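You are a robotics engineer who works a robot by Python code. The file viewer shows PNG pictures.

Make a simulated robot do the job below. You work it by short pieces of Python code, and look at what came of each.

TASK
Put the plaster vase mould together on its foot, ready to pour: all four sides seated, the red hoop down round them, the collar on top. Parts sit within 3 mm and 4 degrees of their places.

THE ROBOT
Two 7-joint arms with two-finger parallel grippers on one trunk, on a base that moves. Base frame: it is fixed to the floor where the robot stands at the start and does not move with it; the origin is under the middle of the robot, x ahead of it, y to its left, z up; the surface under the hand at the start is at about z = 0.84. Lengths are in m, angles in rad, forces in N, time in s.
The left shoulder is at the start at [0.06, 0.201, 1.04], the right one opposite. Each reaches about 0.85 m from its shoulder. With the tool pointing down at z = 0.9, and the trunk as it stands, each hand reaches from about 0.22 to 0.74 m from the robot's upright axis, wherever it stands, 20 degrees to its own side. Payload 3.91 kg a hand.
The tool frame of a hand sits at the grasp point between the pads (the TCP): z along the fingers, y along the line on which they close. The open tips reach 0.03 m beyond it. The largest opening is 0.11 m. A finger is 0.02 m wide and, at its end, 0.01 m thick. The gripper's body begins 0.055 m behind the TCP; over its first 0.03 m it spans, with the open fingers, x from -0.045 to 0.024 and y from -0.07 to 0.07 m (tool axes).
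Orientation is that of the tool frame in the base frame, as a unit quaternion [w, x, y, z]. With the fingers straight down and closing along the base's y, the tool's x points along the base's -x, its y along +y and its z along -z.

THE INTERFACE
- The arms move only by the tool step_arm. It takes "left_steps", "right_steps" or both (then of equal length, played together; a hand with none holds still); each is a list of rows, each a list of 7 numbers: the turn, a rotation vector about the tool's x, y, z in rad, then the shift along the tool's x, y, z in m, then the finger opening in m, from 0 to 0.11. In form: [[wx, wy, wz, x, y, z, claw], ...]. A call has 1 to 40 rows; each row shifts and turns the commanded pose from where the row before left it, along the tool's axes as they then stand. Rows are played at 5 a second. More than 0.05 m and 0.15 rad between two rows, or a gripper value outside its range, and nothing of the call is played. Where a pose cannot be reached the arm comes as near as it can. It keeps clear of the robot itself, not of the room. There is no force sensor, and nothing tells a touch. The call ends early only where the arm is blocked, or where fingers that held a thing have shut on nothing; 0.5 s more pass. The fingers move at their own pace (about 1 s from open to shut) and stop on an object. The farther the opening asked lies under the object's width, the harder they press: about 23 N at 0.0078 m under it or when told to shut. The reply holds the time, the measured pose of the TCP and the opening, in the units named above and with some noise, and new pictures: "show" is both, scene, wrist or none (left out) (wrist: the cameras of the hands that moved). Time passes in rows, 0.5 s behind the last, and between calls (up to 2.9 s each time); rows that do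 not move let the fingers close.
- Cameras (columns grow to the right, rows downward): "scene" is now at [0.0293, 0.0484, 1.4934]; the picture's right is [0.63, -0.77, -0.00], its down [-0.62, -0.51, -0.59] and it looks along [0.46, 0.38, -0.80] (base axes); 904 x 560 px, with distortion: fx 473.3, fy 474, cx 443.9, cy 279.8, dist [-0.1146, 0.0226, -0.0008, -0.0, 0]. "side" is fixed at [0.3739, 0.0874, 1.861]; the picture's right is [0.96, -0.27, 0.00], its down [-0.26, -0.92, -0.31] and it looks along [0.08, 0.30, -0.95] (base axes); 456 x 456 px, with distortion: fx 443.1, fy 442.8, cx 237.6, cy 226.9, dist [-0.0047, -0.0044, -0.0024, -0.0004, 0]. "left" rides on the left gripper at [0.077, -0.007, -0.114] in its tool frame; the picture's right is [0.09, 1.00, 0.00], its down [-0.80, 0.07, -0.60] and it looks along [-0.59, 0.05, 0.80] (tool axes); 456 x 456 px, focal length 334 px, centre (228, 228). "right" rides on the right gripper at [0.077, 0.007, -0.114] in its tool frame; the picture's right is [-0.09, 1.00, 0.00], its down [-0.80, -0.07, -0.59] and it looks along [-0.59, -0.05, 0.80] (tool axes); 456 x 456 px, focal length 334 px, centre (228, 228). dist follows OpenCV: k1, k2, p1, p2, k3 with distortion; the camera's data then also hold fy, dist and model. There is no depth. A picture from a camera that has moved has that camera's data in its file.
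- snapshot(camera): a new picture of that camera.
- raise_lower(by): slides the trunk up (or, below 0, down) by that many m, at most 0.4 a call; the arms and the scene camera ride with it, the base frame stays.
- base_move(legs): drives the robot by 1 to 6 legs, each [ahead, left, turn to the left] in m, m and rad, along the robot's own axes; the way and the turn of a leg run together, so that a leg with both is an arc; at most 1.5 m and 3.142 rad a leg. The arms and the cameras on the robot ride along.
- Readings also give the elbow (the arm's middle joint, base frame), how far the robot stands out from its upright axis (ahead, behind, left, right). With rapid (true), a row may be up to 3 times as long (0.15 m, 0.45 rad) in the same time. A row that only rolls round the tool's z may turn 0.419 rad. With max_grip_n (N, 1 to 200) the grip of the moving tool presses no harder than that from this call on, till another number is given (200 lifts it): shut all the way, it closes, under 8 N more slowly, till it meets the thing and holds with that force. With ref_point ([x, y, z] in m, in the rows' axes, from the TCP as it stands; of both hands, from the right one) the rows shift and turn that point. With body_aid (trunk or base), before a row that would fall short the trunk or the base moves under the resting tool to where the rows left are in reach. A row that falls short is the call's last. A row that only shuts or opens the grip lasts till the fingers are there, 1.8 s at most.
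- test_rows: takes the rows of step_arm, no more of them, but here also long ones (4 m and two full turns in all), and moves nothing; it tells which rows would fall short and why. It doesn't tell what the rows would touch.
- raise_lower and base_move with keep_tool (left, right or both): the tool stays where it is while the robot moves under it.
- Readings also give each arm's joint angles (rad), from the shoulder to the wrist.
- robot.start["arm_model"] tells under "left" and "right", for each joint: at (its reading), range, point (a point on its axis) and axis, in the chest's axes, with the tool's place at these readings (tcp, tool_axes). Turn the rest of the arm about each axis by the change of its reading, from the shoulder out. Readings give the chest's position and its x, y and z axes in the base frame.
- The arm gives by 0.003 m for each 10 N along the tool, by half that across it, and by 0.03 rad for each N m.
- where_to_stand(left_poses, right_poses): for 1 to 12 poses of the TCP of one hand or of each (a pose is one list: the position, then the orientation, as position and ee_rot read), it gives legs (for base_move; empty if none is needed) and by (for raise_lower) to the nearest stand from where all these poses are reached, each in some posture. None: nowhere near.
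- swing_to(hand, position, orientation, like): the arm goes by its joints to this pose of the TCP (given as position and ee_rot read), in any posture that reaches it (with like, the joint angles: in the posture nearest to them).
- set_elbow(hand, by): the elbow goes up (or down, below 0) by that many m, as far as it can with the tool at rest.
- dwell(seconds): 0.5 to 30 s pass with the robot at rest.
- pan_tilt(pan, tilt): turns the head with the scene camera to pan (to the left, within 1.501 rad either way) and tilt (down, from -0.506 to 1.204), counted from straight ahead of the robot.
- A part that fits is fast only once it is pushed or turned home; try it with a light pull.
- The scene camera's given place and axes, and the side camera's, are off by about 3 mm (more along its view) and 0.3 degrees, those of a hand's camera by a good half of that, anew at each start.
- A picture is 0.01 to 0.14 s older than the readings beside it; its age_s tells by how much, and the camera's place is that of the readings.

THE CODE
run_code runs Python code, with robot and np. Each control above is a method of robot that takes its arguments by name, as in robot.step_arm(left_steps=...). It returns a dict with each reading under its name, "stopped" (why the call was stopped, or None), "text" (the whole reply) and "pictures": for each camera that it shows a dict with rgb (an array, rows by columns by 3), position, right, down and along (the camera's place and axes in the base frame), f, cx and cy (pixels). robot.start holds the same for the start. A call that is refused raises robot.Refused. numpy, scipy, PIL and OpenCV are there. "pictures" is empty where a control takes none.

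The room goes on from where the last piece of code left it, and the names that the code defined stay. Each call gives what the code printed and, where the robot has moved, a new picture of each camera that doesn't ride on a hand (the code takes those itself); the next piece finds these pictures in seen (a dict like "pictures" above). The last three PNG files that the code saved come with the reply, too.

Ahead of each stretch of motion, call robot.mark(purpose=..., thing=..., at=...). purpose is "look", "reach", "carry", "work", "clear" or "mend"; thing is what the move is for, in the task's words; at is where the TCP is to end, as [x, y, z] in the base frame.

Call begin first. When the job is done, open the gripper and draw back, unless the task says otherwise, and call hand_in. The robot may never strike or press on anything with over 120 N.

Request:
begin()

```text
The code runs in /workdir/runs/start0.
t: 0.0
left_position: [0.3821, 0.4595, 1.1672]
left_ee_rot: [-0.001, -0.001, 1.0, -0.001]
left_opening: 0.1099
left_joint angles: [0.344, 0.117, -0.038, 1.241, -0.321, 1.644, -0.426]
left_elbow: [0.0982, 0.3286, 1.3507]
right_position: [0.4453, 0.0238, 1.1142]
right_ee_rot: [0.0, 0.001, 1.0, 0.0]
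right_opening: 0.11
right_joint angles: [-0.963, 0.646, -0.49, 1.26, -0.012, 1.477, 0.536]
right_elbow: [0.1767, -0.1388, 1.3495]
trunk travel left (down, up): [-0.484, 0.106]
robot x, y, heading: [0.0023, -0.0021, 0.002]
stands out: [0.496, 0.287, 0.529, 0.297]
chest position: [0.002, 0.0006, 1.0401]
chest axes: [[1.0, 0.0, -0.0015], [0.0, 1.0, -0.0011], [0.0015, 0.0011, 1.0]]
head pan, tilt: [0.686, 0.932]
at 0 s; pictures: scene, side
```

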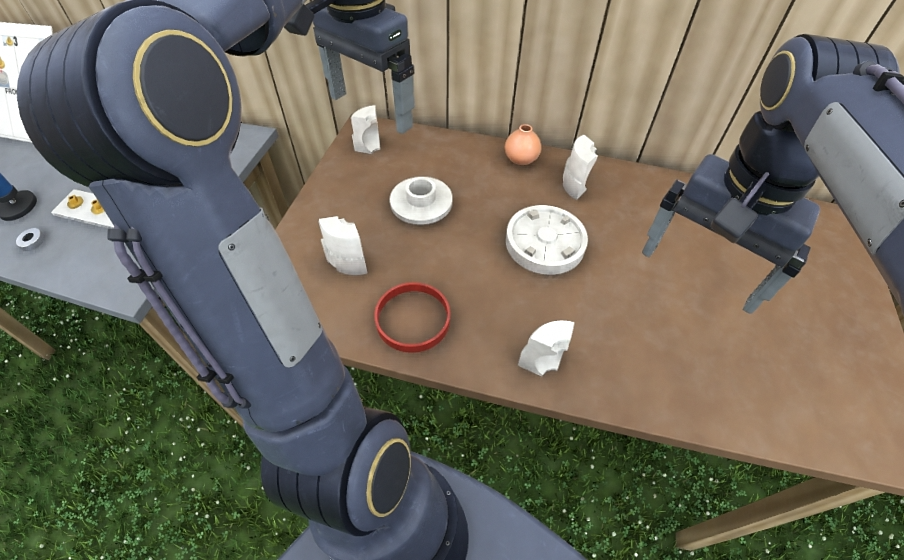

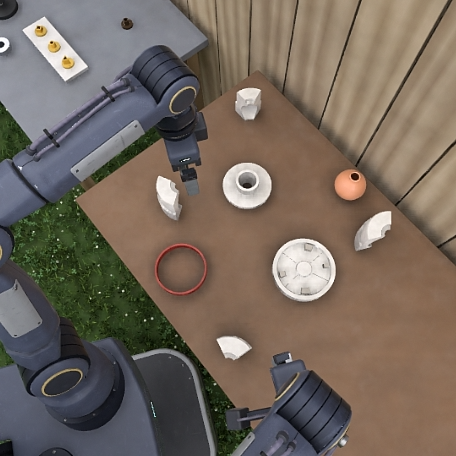

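```python
import cv2, pickle
from PIL import Image
print(robot.start.keys())
print(robot.start['text'])
print(robot.start['arm_model'])
P0={}
for c in ['scene','side','left','right']:
    r=robot.snapshot(camera=c)
    P0[c]=r['pictures'][c]
    print(c,{k:v for k,v in P0[c].items() if k!='rgb'})
def crop(p,box,s,name):
    im=Image.fromarray(p['rgb'] if isinstance(p,dict) else p).crop(box)
    im=im.resize((int(im.width*s),int(im.height*s)),Image.BICUBIC); im.save(name)
crop(P0['scene'],(300,90,640,390),4,'a.png')
crop(P0['side'],(130,70,410,380),4,'b.png')
Image.fromarray(np.hstack([P0['left']['rgb'],P0['right']['rgb']])).resize((1824,912),Image.BICUBIC).save('c.png')
```

```text
dict_keys(['stopped', 'text', 't', 'left_position', 'left_ee_rot', 'left_opening', 'left_joint angles', 'left_elbow', 'right_position', 'right_ee_rot', 'right_opening', 'right_joint angles', 'right_elbow', 'trunk travel left (down, up)', 'robot x, y, heading', 'stands out', 'chest position', 'chest axes', 'head pan, tilt', 'pictures', 'arm_model'])
t: 0.0
left_position: [0.3821, 0.4595, 1.1672]
left_ee_rot: [-0.001, -0.001, 1.0, -0.001]
left_opening: 0.1099
left_joint angles: [0.344, 0.117, -0.038, 1.241, -0.321, 1.644, -0.426]
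left_elbow: [0.0982, 0.3286, 1.3507]
right_position: [0.4453, 0.0238, 1.1142]
right_ee_rot: [0.0, 0.001, 1.0, 0.0]
right_opening: 0.11
right_joint angles: [-0.963, 0.646, -0.49, 1.26, -0.012, 1.477, 0.536]
right_elbow: [0.1767, -0.1388, 1.3495]
trunk travel left (down, up): [-0.484, 0.106]
robot x, y, heading: [0.0023, -0.0021, 0.002]
stands out: [0.496, 0.287, 0.529, 0.297]
chest position: [0.002, 0.0006, 1.0401]
chest axes: [[1.0, 0.0, -0.0015], [0.0, 1.0, -0.0011], [0.0015, 0.0011, 1.0]]
head pan, tilt: [0.686, 0.932]
{'left': {'at': [0.34313, 0.11659, -0.03752, 1.24128, -0.32044, 1.64462, -0.42673], 'range': [[-2.25147, 2.25147], [-1.46608, 2.05949], [-2.56563, 2.56563], [0.03491, 2.6529], [-2.86234, 2.86234], [-2.00713, 2.00713], [-3.00197, 3.00197]], 'point': [[0.0587, 0.1452, -0.1507], [0.0584, 0.2002, 0.0005], [0.0694, 0.2384, 0.0939], [0.095, 0.3274, 0.3116], [0.1856, 0.3686, 0.3192], [0.3782, 0.4561, 0.3354], [0.3783, 0.4562, 0.2654]], 'axis': [[-0.0014, 0.3418, 0.9398], [-0.336, 0.885, -0.3224], [-0.1081, -0.3763, -0.9202], [-0.3709, 0.874, -0.3138], [-0.9077, -0.4126, -0.0762], [-0.4138, 0.9104, 0.0003], [-0.0021, -0.0013, 1.0]], 'slides': [False, False, False, False, False, False, False], 'tcp': [0.3786, 0.4564, 0.1304], 'tool_axes': [[-1.0, 0.0, -0.0021], [0.0, 1.0, 0.0013], [0.0021, 0.0013, -1.0]]}, 'right': {'at': [-0.96377, 0.64612, -0.49009, 1.26083, -0.01187, 1.47602, 0.53599], 'range': [[-2.25147, 2.25147], [-1.46608, 2.05949], [-2.56563, 2.56563], [0.03491, 2.6529], [-2.86234, 2.86234], [-2.00713, 2.00713], [-3.00197, 3.00197]], 'point': [[0.0587, -0.1472, -0.151], [0.0584, -0.2026, 0.0001], [0.0931, -0.1834, 0.0934], [0.1741, -0.1385, 0.3112], [0.2595, -0.0877, 0.302], [0.4411, 0.0203, 0.2826], [0.4412, 0.0205, 0.2126]], 'axis': [[0.0014, 0.344, -0.939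], [-0.8216, 0.5357, 0.195], [0.3421, 0.1897, 0.9203], [-0.5102, 0.86, 0.0124], [0.8559, 0.5091, -0.0916], [-0.5112, 0.8595, 0.0006], [0.0023, 0.002, -1.0]], 'slides': [False, False, False, False, False, False, False], 'tcp': [0.4416, 0.0207, 0.0776], 'tool_axes': [[-1.0, -0.0006, -0.0023], [-0.0006, 1.0, 0.002], [0.0023, 0.002, -1.0]]}}
scene {'position': array([0.0293, 0.0484, 1.4934]), 'right': array([ 6.335e-01, -7.737e-01, -1.000e-04]), 'down': array([-0.6223, -0.5095, -0.5942]), 'along': array([ 0.4597,  0.3765, -0.8043]), 'f': 473.3, 'cx': 443.9, 'cy': 279.8, 'fy': 474.0, 'dist': array([-0.1146,  0.0226, -0.0008, -0.    ,  0.    ]), 'model': 'radial', 'age_s': 0.029}
side {'position': array([0.3739, 0.0874, 1.861 ]), 'right': array([ 0.9632, -0.2689,  0.    ]), 'down': array([-0.2555, -0.9153, -0.3112]), 'along': array([ 0.0837,  0.2998, -0.9503]), 'f': 443.1, 'cx': 237.6, 'cy': 226.9, 'fy': 442.8, 'dist': array([-0.0047, -0.0044, -0.0024, -0.0004,  0.    ]), 'model': 'radial', 'age_s': 0.022}
left {'position': array([0.3037, 0.453 , 1.281 ]), 'right': array([-0.0882,  0.9961, -0.001 ]), 'down': array([0.8017, 0.0715, 0.5934]), 'along': array([ 0.5912,  0.0516, -0.8049]), 'f': 333.7, 'cx': 228.0, 'cy': 228.0, 'age_s': 0.037}
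right {'position': array([0.369 , 0.0296, 1.2292]), 'right': array([ 8.740e-02,  9.962e-01, -7.000e-04]), 'down': array([ 0.8013, -0.0699,  0.5941]), 'along': array([ 0.5918, -0.0525, -0.8044]), 'f': 333.7, 'cx': 228.0, 'cy': 228.0, 'age_s': 0.042}
at 0 s; pictures: a.png, b.png, c.png
```

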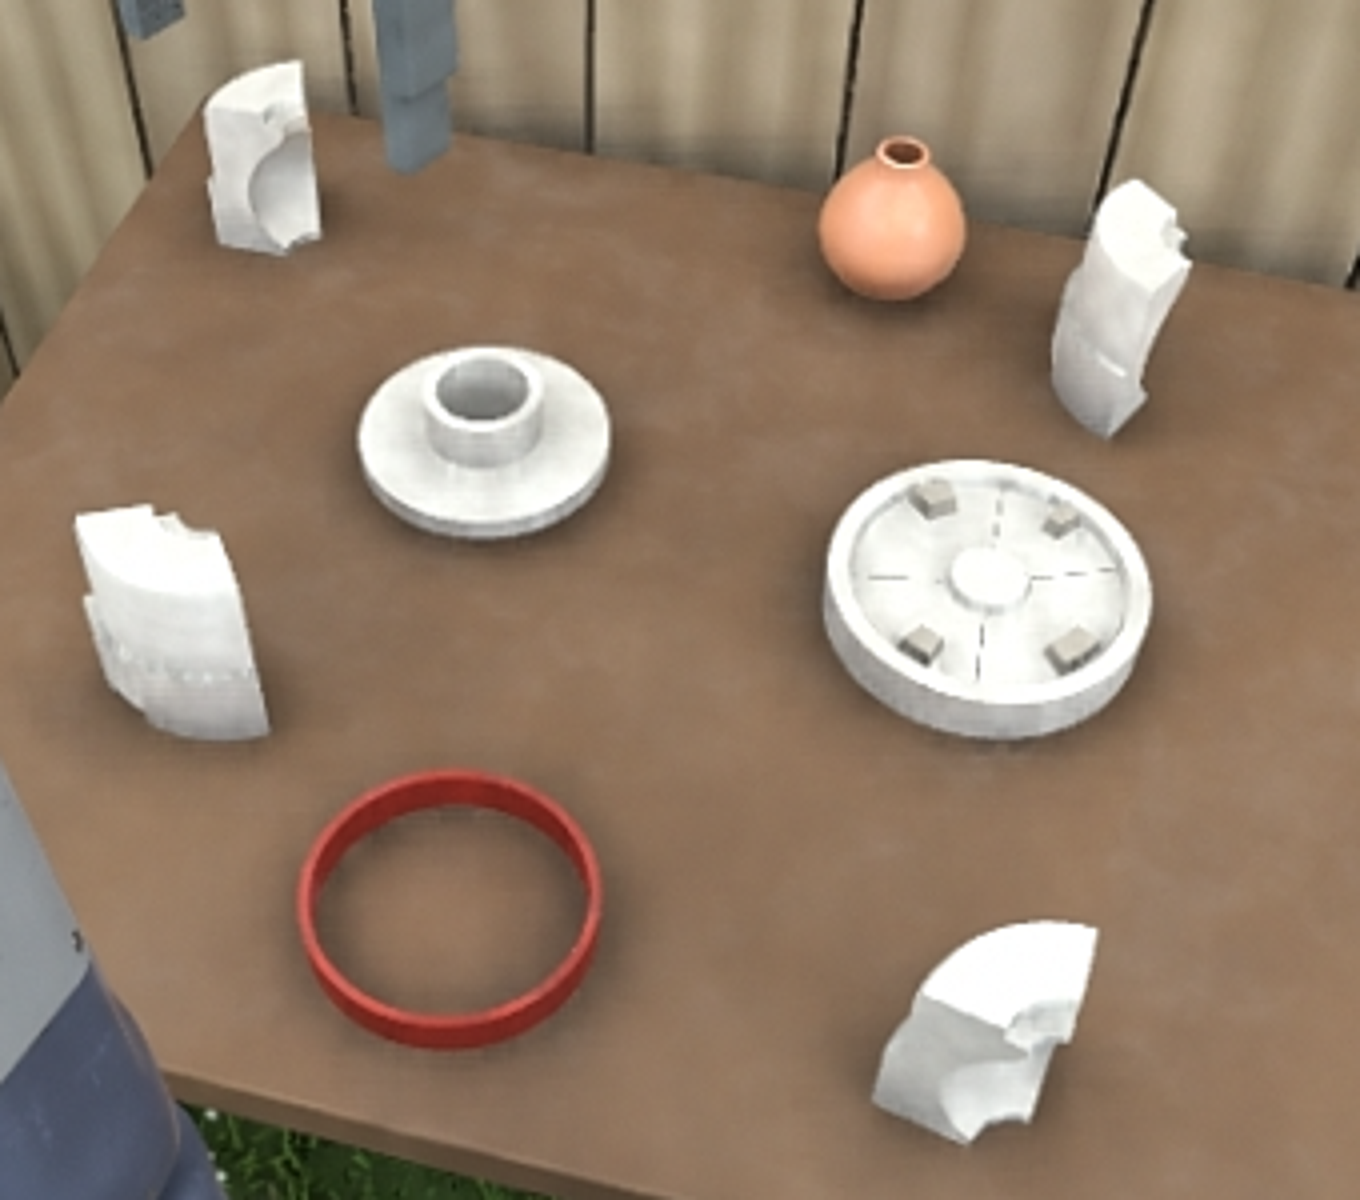

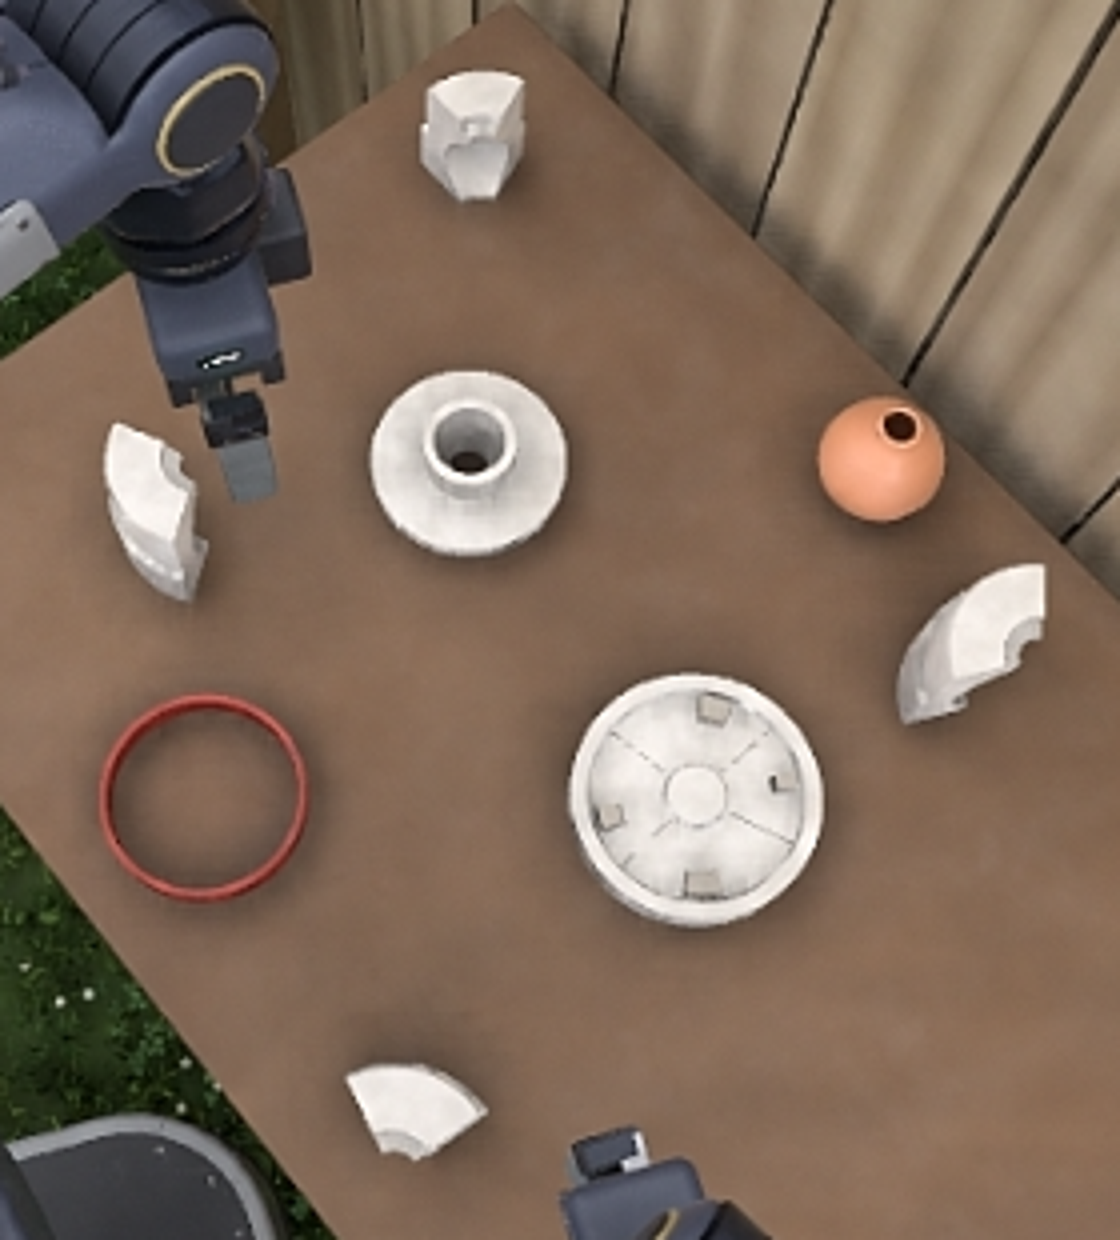

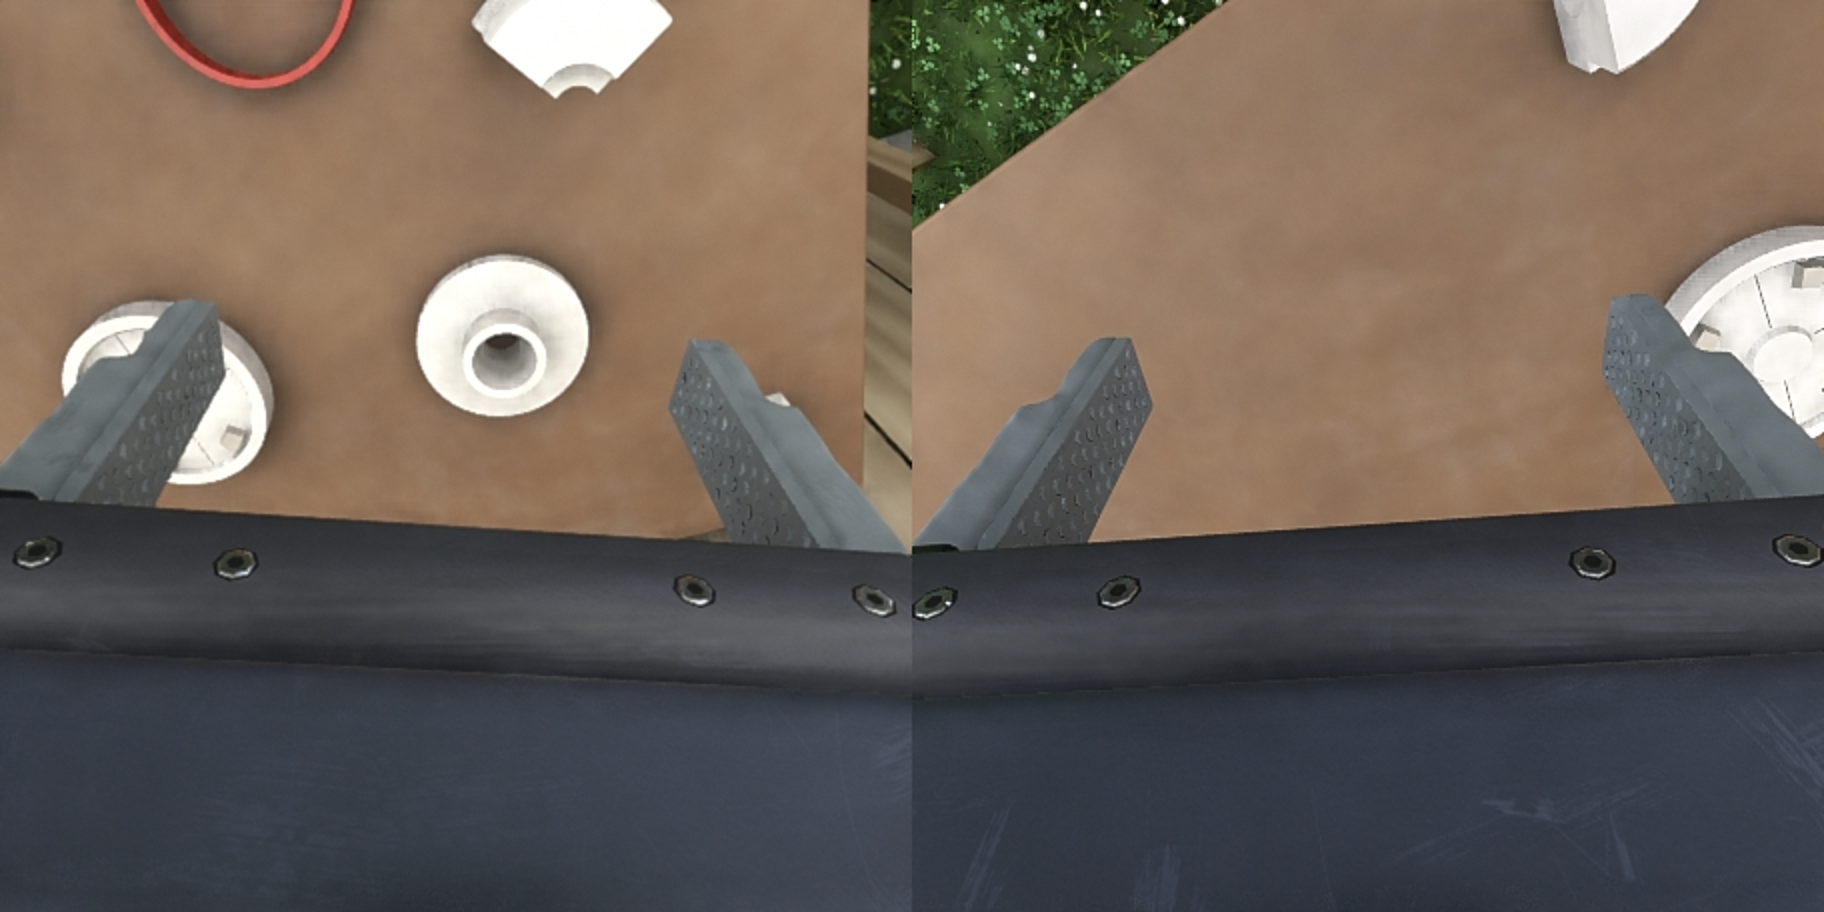

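```python
def avg(c,n=12):
    ps=[robot.snapshot(camera=c)['pictures'][c] for i in range(n)]
    p=dict(ps[-1]); a=np.mean([q['rgb'].astype(float) for q in ps],0)
    p['rgbf']=a; p['rgb']=np.clip(a+.5,0,255).astype(np.uint8)
    for k in ['position','right','down','along']:
        v=np.array([q[k] for q in ps]); p[k]=v.mean(0)
    return p
A0={c:avg(c) for c in ['scene','side','left','right']}
for c in A0: print(c,A0[c]['position'],A0[c]['along'], np.abs(A0[c]['rgbf']-P0[c]['rgb']).mean())
def Kof(p): return np.array([[p['f'],0,p['cx']],[0,p.get('fy',p['f']),p['cy']],[0,0,1.]])
def Rof(p):
    R=np.array([p['right'],p['down'],p['along']]); u,s,vt=np.linalg.svd(R); return u@vt
def proj(p,X):
    X=np.atleast_2d(np.asarray(X,float)); Xc=(X-p['position'])@Rof(p).T
    d=np.asarray(p.get('dist',np.zeros(5)),float)
    x=Xc[:,0]/Xc[:,2]; y=Xc[:,1]/Xc[:,2]; r2=x*x+y*y
    k=1+d[0]*r2+d[1]*r2**2+d[4]*r2**3
    xd=x*k+2*d[2]*x*y+d[3]*(r2+2*x*x); yd=y*k+d[2]*(r2+2*y*y)+2*d[3]*x*y
    return np.c_[p['f']*xd+p['cx'],p.get('fy',p['f'])*yd+p['cy']]
def ray(p,uv):
    uv=np.atleast_2d(np.asarray(uv,float))
    n=cv2.undistortPoints(uv.reshape(-1,1,2),Kof(p),np.asarray(p.get('dist',np.zeros(5)),float)).reshape(-1,2)
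    d=np.c_[n,np.ones(len(n))]@Rof(p); return d/np.linalg.norm(d,axis=1)[:,None]
def onz(p,uv,z):
    d=ray(p,uv); t=(z-p['position'][2])/d[:,2]; return p['position']+d*t[:,None]
def tri(obs):
    A=np.zeros((3,3)); b=np.zeros(3)
    for p,uv in obs:
        d=ray(p,uv)[0]; M=np.eye(3)-np.outer(d,d); A+=M; b+=M@p['position']
    X=np.linalg.solve(A,b); return X,[np.round(proj(p,X)[0]-uv,2) for p,uv in obs]
def zoom(p,box,s,lo=0,hi=255,grid=True,step=10):
    x0,y0,x1,y1=box
    a=p.get('rgbf',p['rgb']).astype(np.float32)
    M=np.array([[s,0,-x0*s],[0,s,-y0*s]],float)
    z=cv2.warpAffine(a,M,(int((x1-x0)*s),int((y1-y0)*s)),flags=cv2.INTER_CUBIC)
    z=np.ascontiguousarray(np.clip((z-lo)/(hi-lo)*255,0,255).astype(np.uint8))
    if grid:
        for x in range((x0//step+1)*step,x1,step):
            cv2.line(z,(int((x-x0)*s),0),(int((x-x0)*s),8),(255,255,0),1); cv2.putText(z,str(x),(int((x-x0)*s)-12,20),0,.4,(255,255,0),1)
        for y in range((y0//step+1)*step,y1,step):
            cv2.line(z,(0,int((y-y0)*s)),(8,int((y-y0)*s)),(255,255,0),1); cv2.putText(z,str(y),(10,int((y-y0)*s)+4),0,.4,(255,255,0),1)
    return z
def sv(a,n): Image.fromarray(a).save(n)
sv(zoom(A0['scene'],(496,195,596,285),12,100,255),'a.png')
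sv(zoom(A0['side'],(264,230,344,310),14,100,255),'b.png')
sv(np.hstack([zoom(A0['right'],(366,100,456,230),8,80,255),zoom(A0['left'],(20,130,150,260),8,80,255)]),'c.png')
```

```text
scene [0.0293 0.0484 1.4934] [ 0.4597  0.3765 -0.8043] 0.6674883015521843
side [0.3739 0.0874 1.861 ] [ 0.0837  0.2998 -0.9503] 0.65805384028419
left [0.3037 0.453  1.281 ] [ 0.5912  0.0516 -0.8049] 1.066770277606785
right [0.369  0.0296 1.2292] [ 0.5918 -0.0525 -0.8044] 2.9140826718049997
at 0 s; pictures: a.png, b.png, c.png
```

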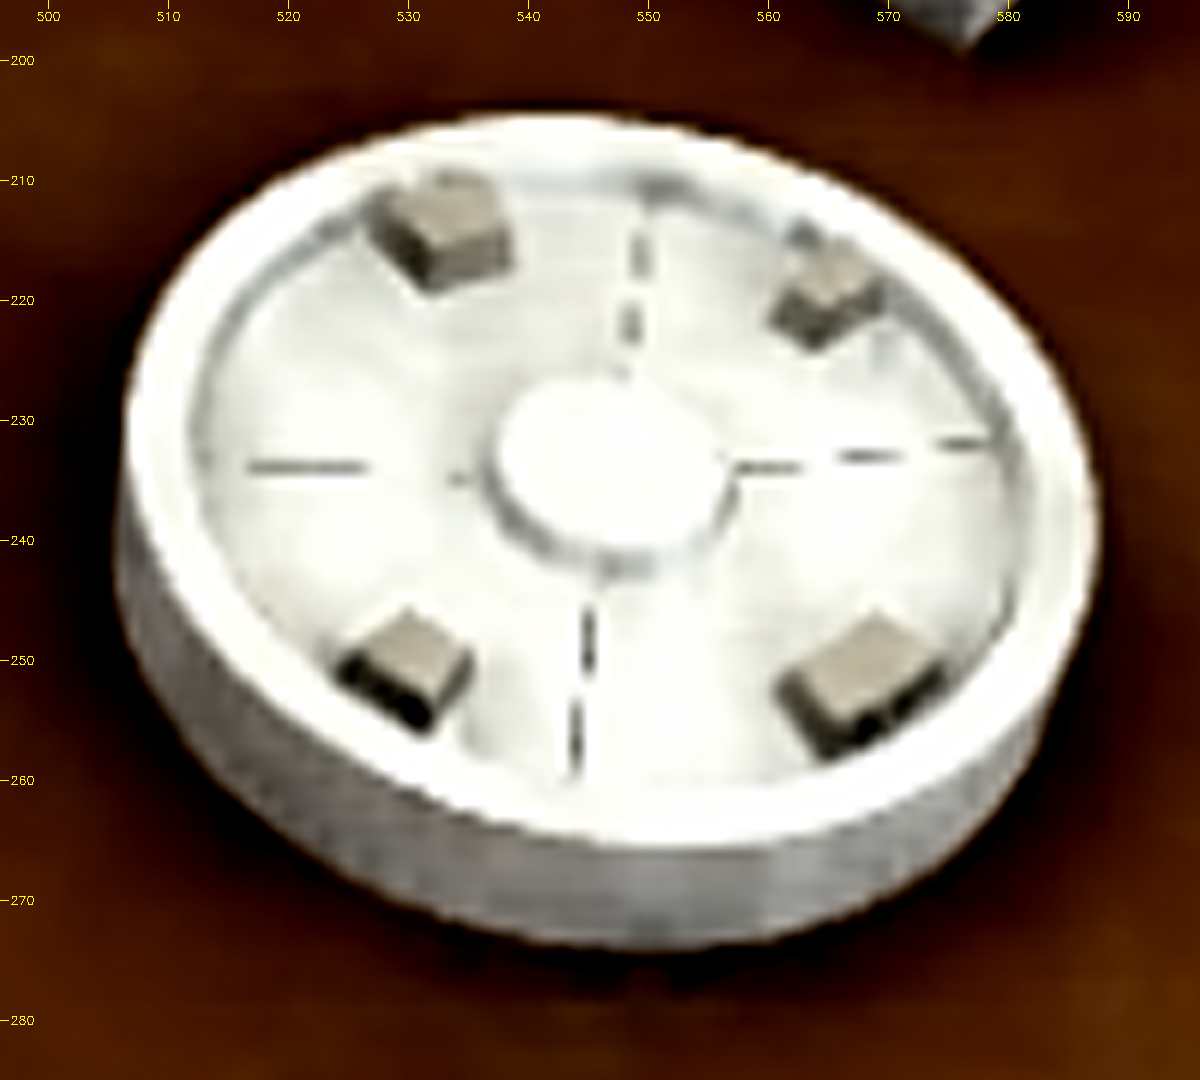

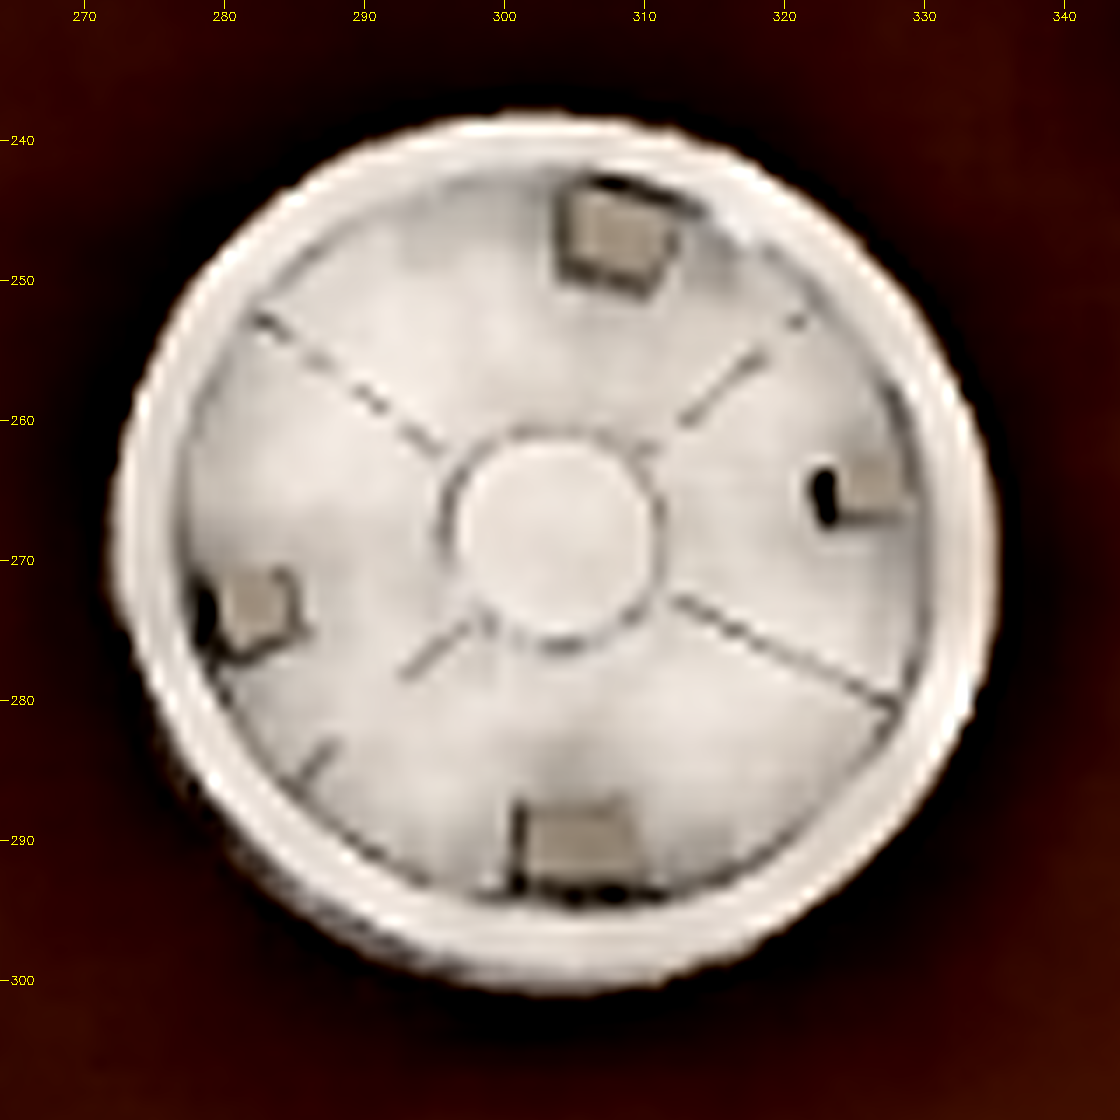

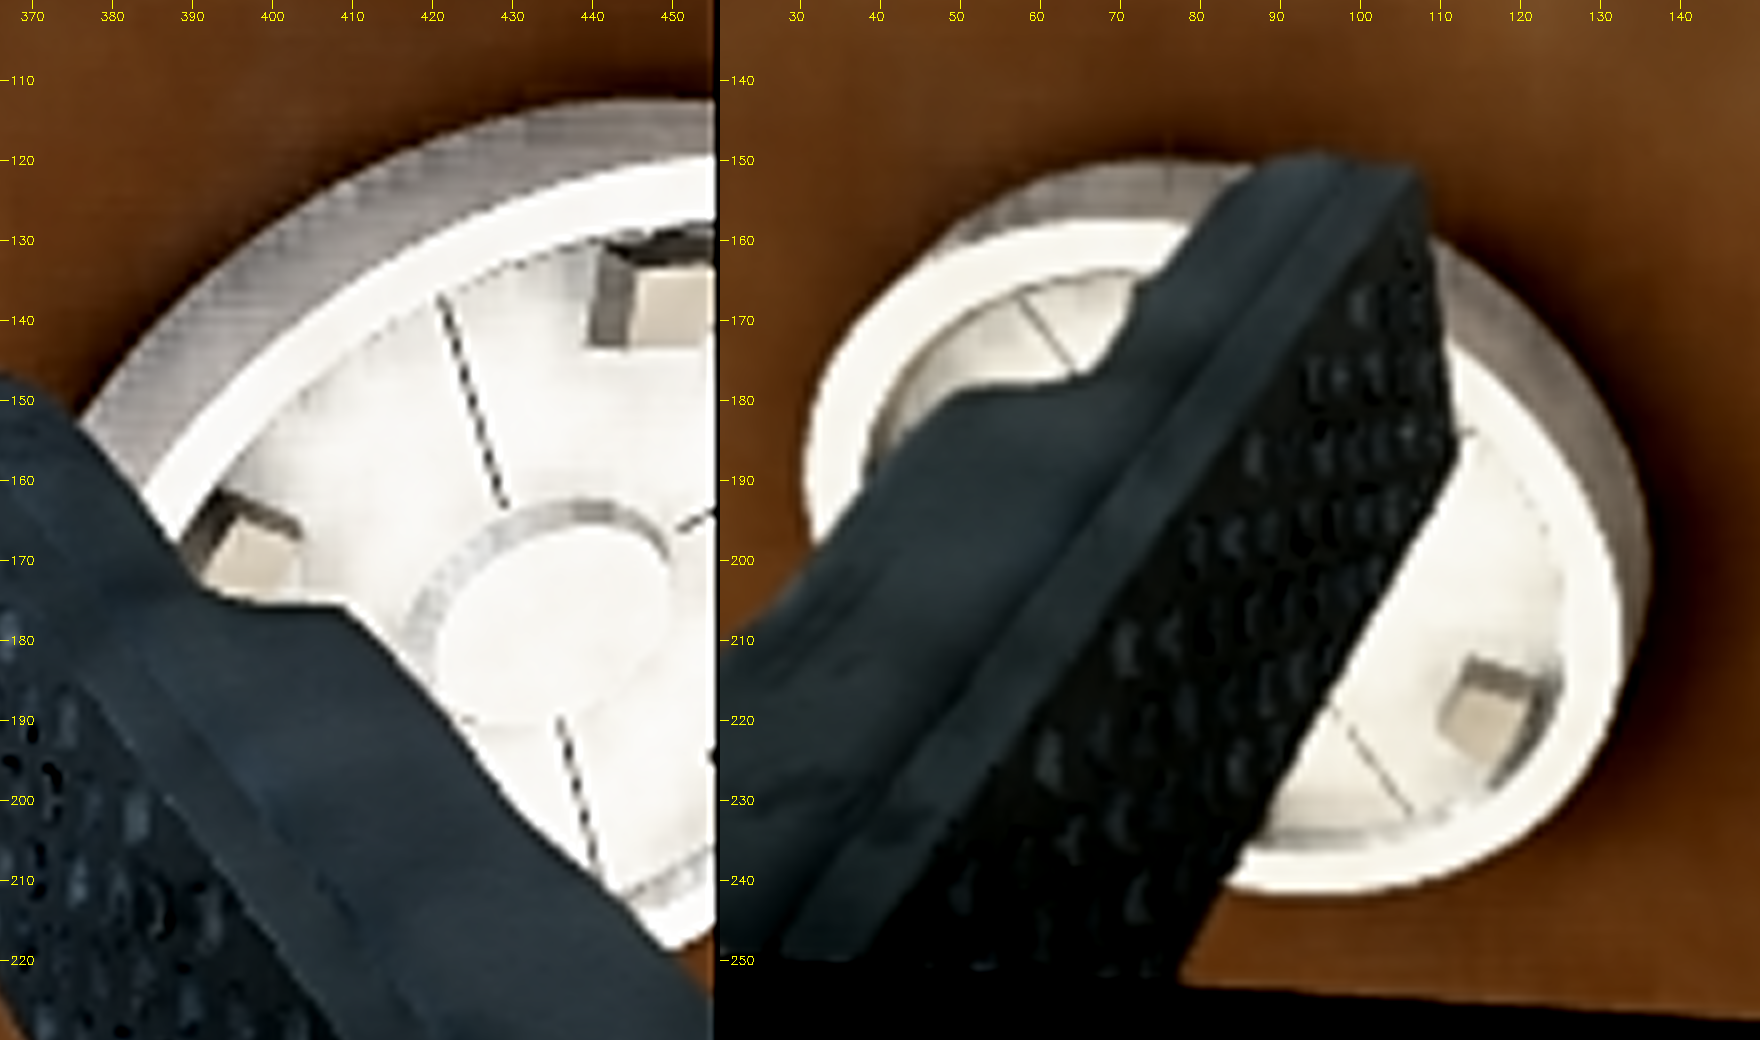

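```python
S=A0['scene']; D=A0['side']
sv(np.vstack([np.hstack([zoom(S,(335,98,395,163),12,60,255),zoom(S,(550,130,610,195),12,60,255)]),np.hstack([zoom(S,(312,212,372,277),12,60,255),zoom(S,(516,315,576,380),12,60,255)])]),'a.png')
sv(np.vstack([np.hstack([zoom(D,(222,80,272,130),15,60,255),zoom(D,(348,205,398,255),15,60,255)]),np.hstack([zoom(D,(145,172,195,222),15,60,255),zoom(D,(210,323,260,373),15,60,255)])]),'b.png')
sv(np.vstack([np.hstack([zoom(A0['left'],(230,0,340,60),8,60,255),zoom(A0['right'],(300,0,410,60),8,60,255)]),np.hstack([zoom(A0['left'],(196,115,306,225),8,60,255),zoom(S,(382,160,462,240),11,60,255)])]),'c.png')
```

```text
at 0 s; pictures: a.png, b.png, c.png
```

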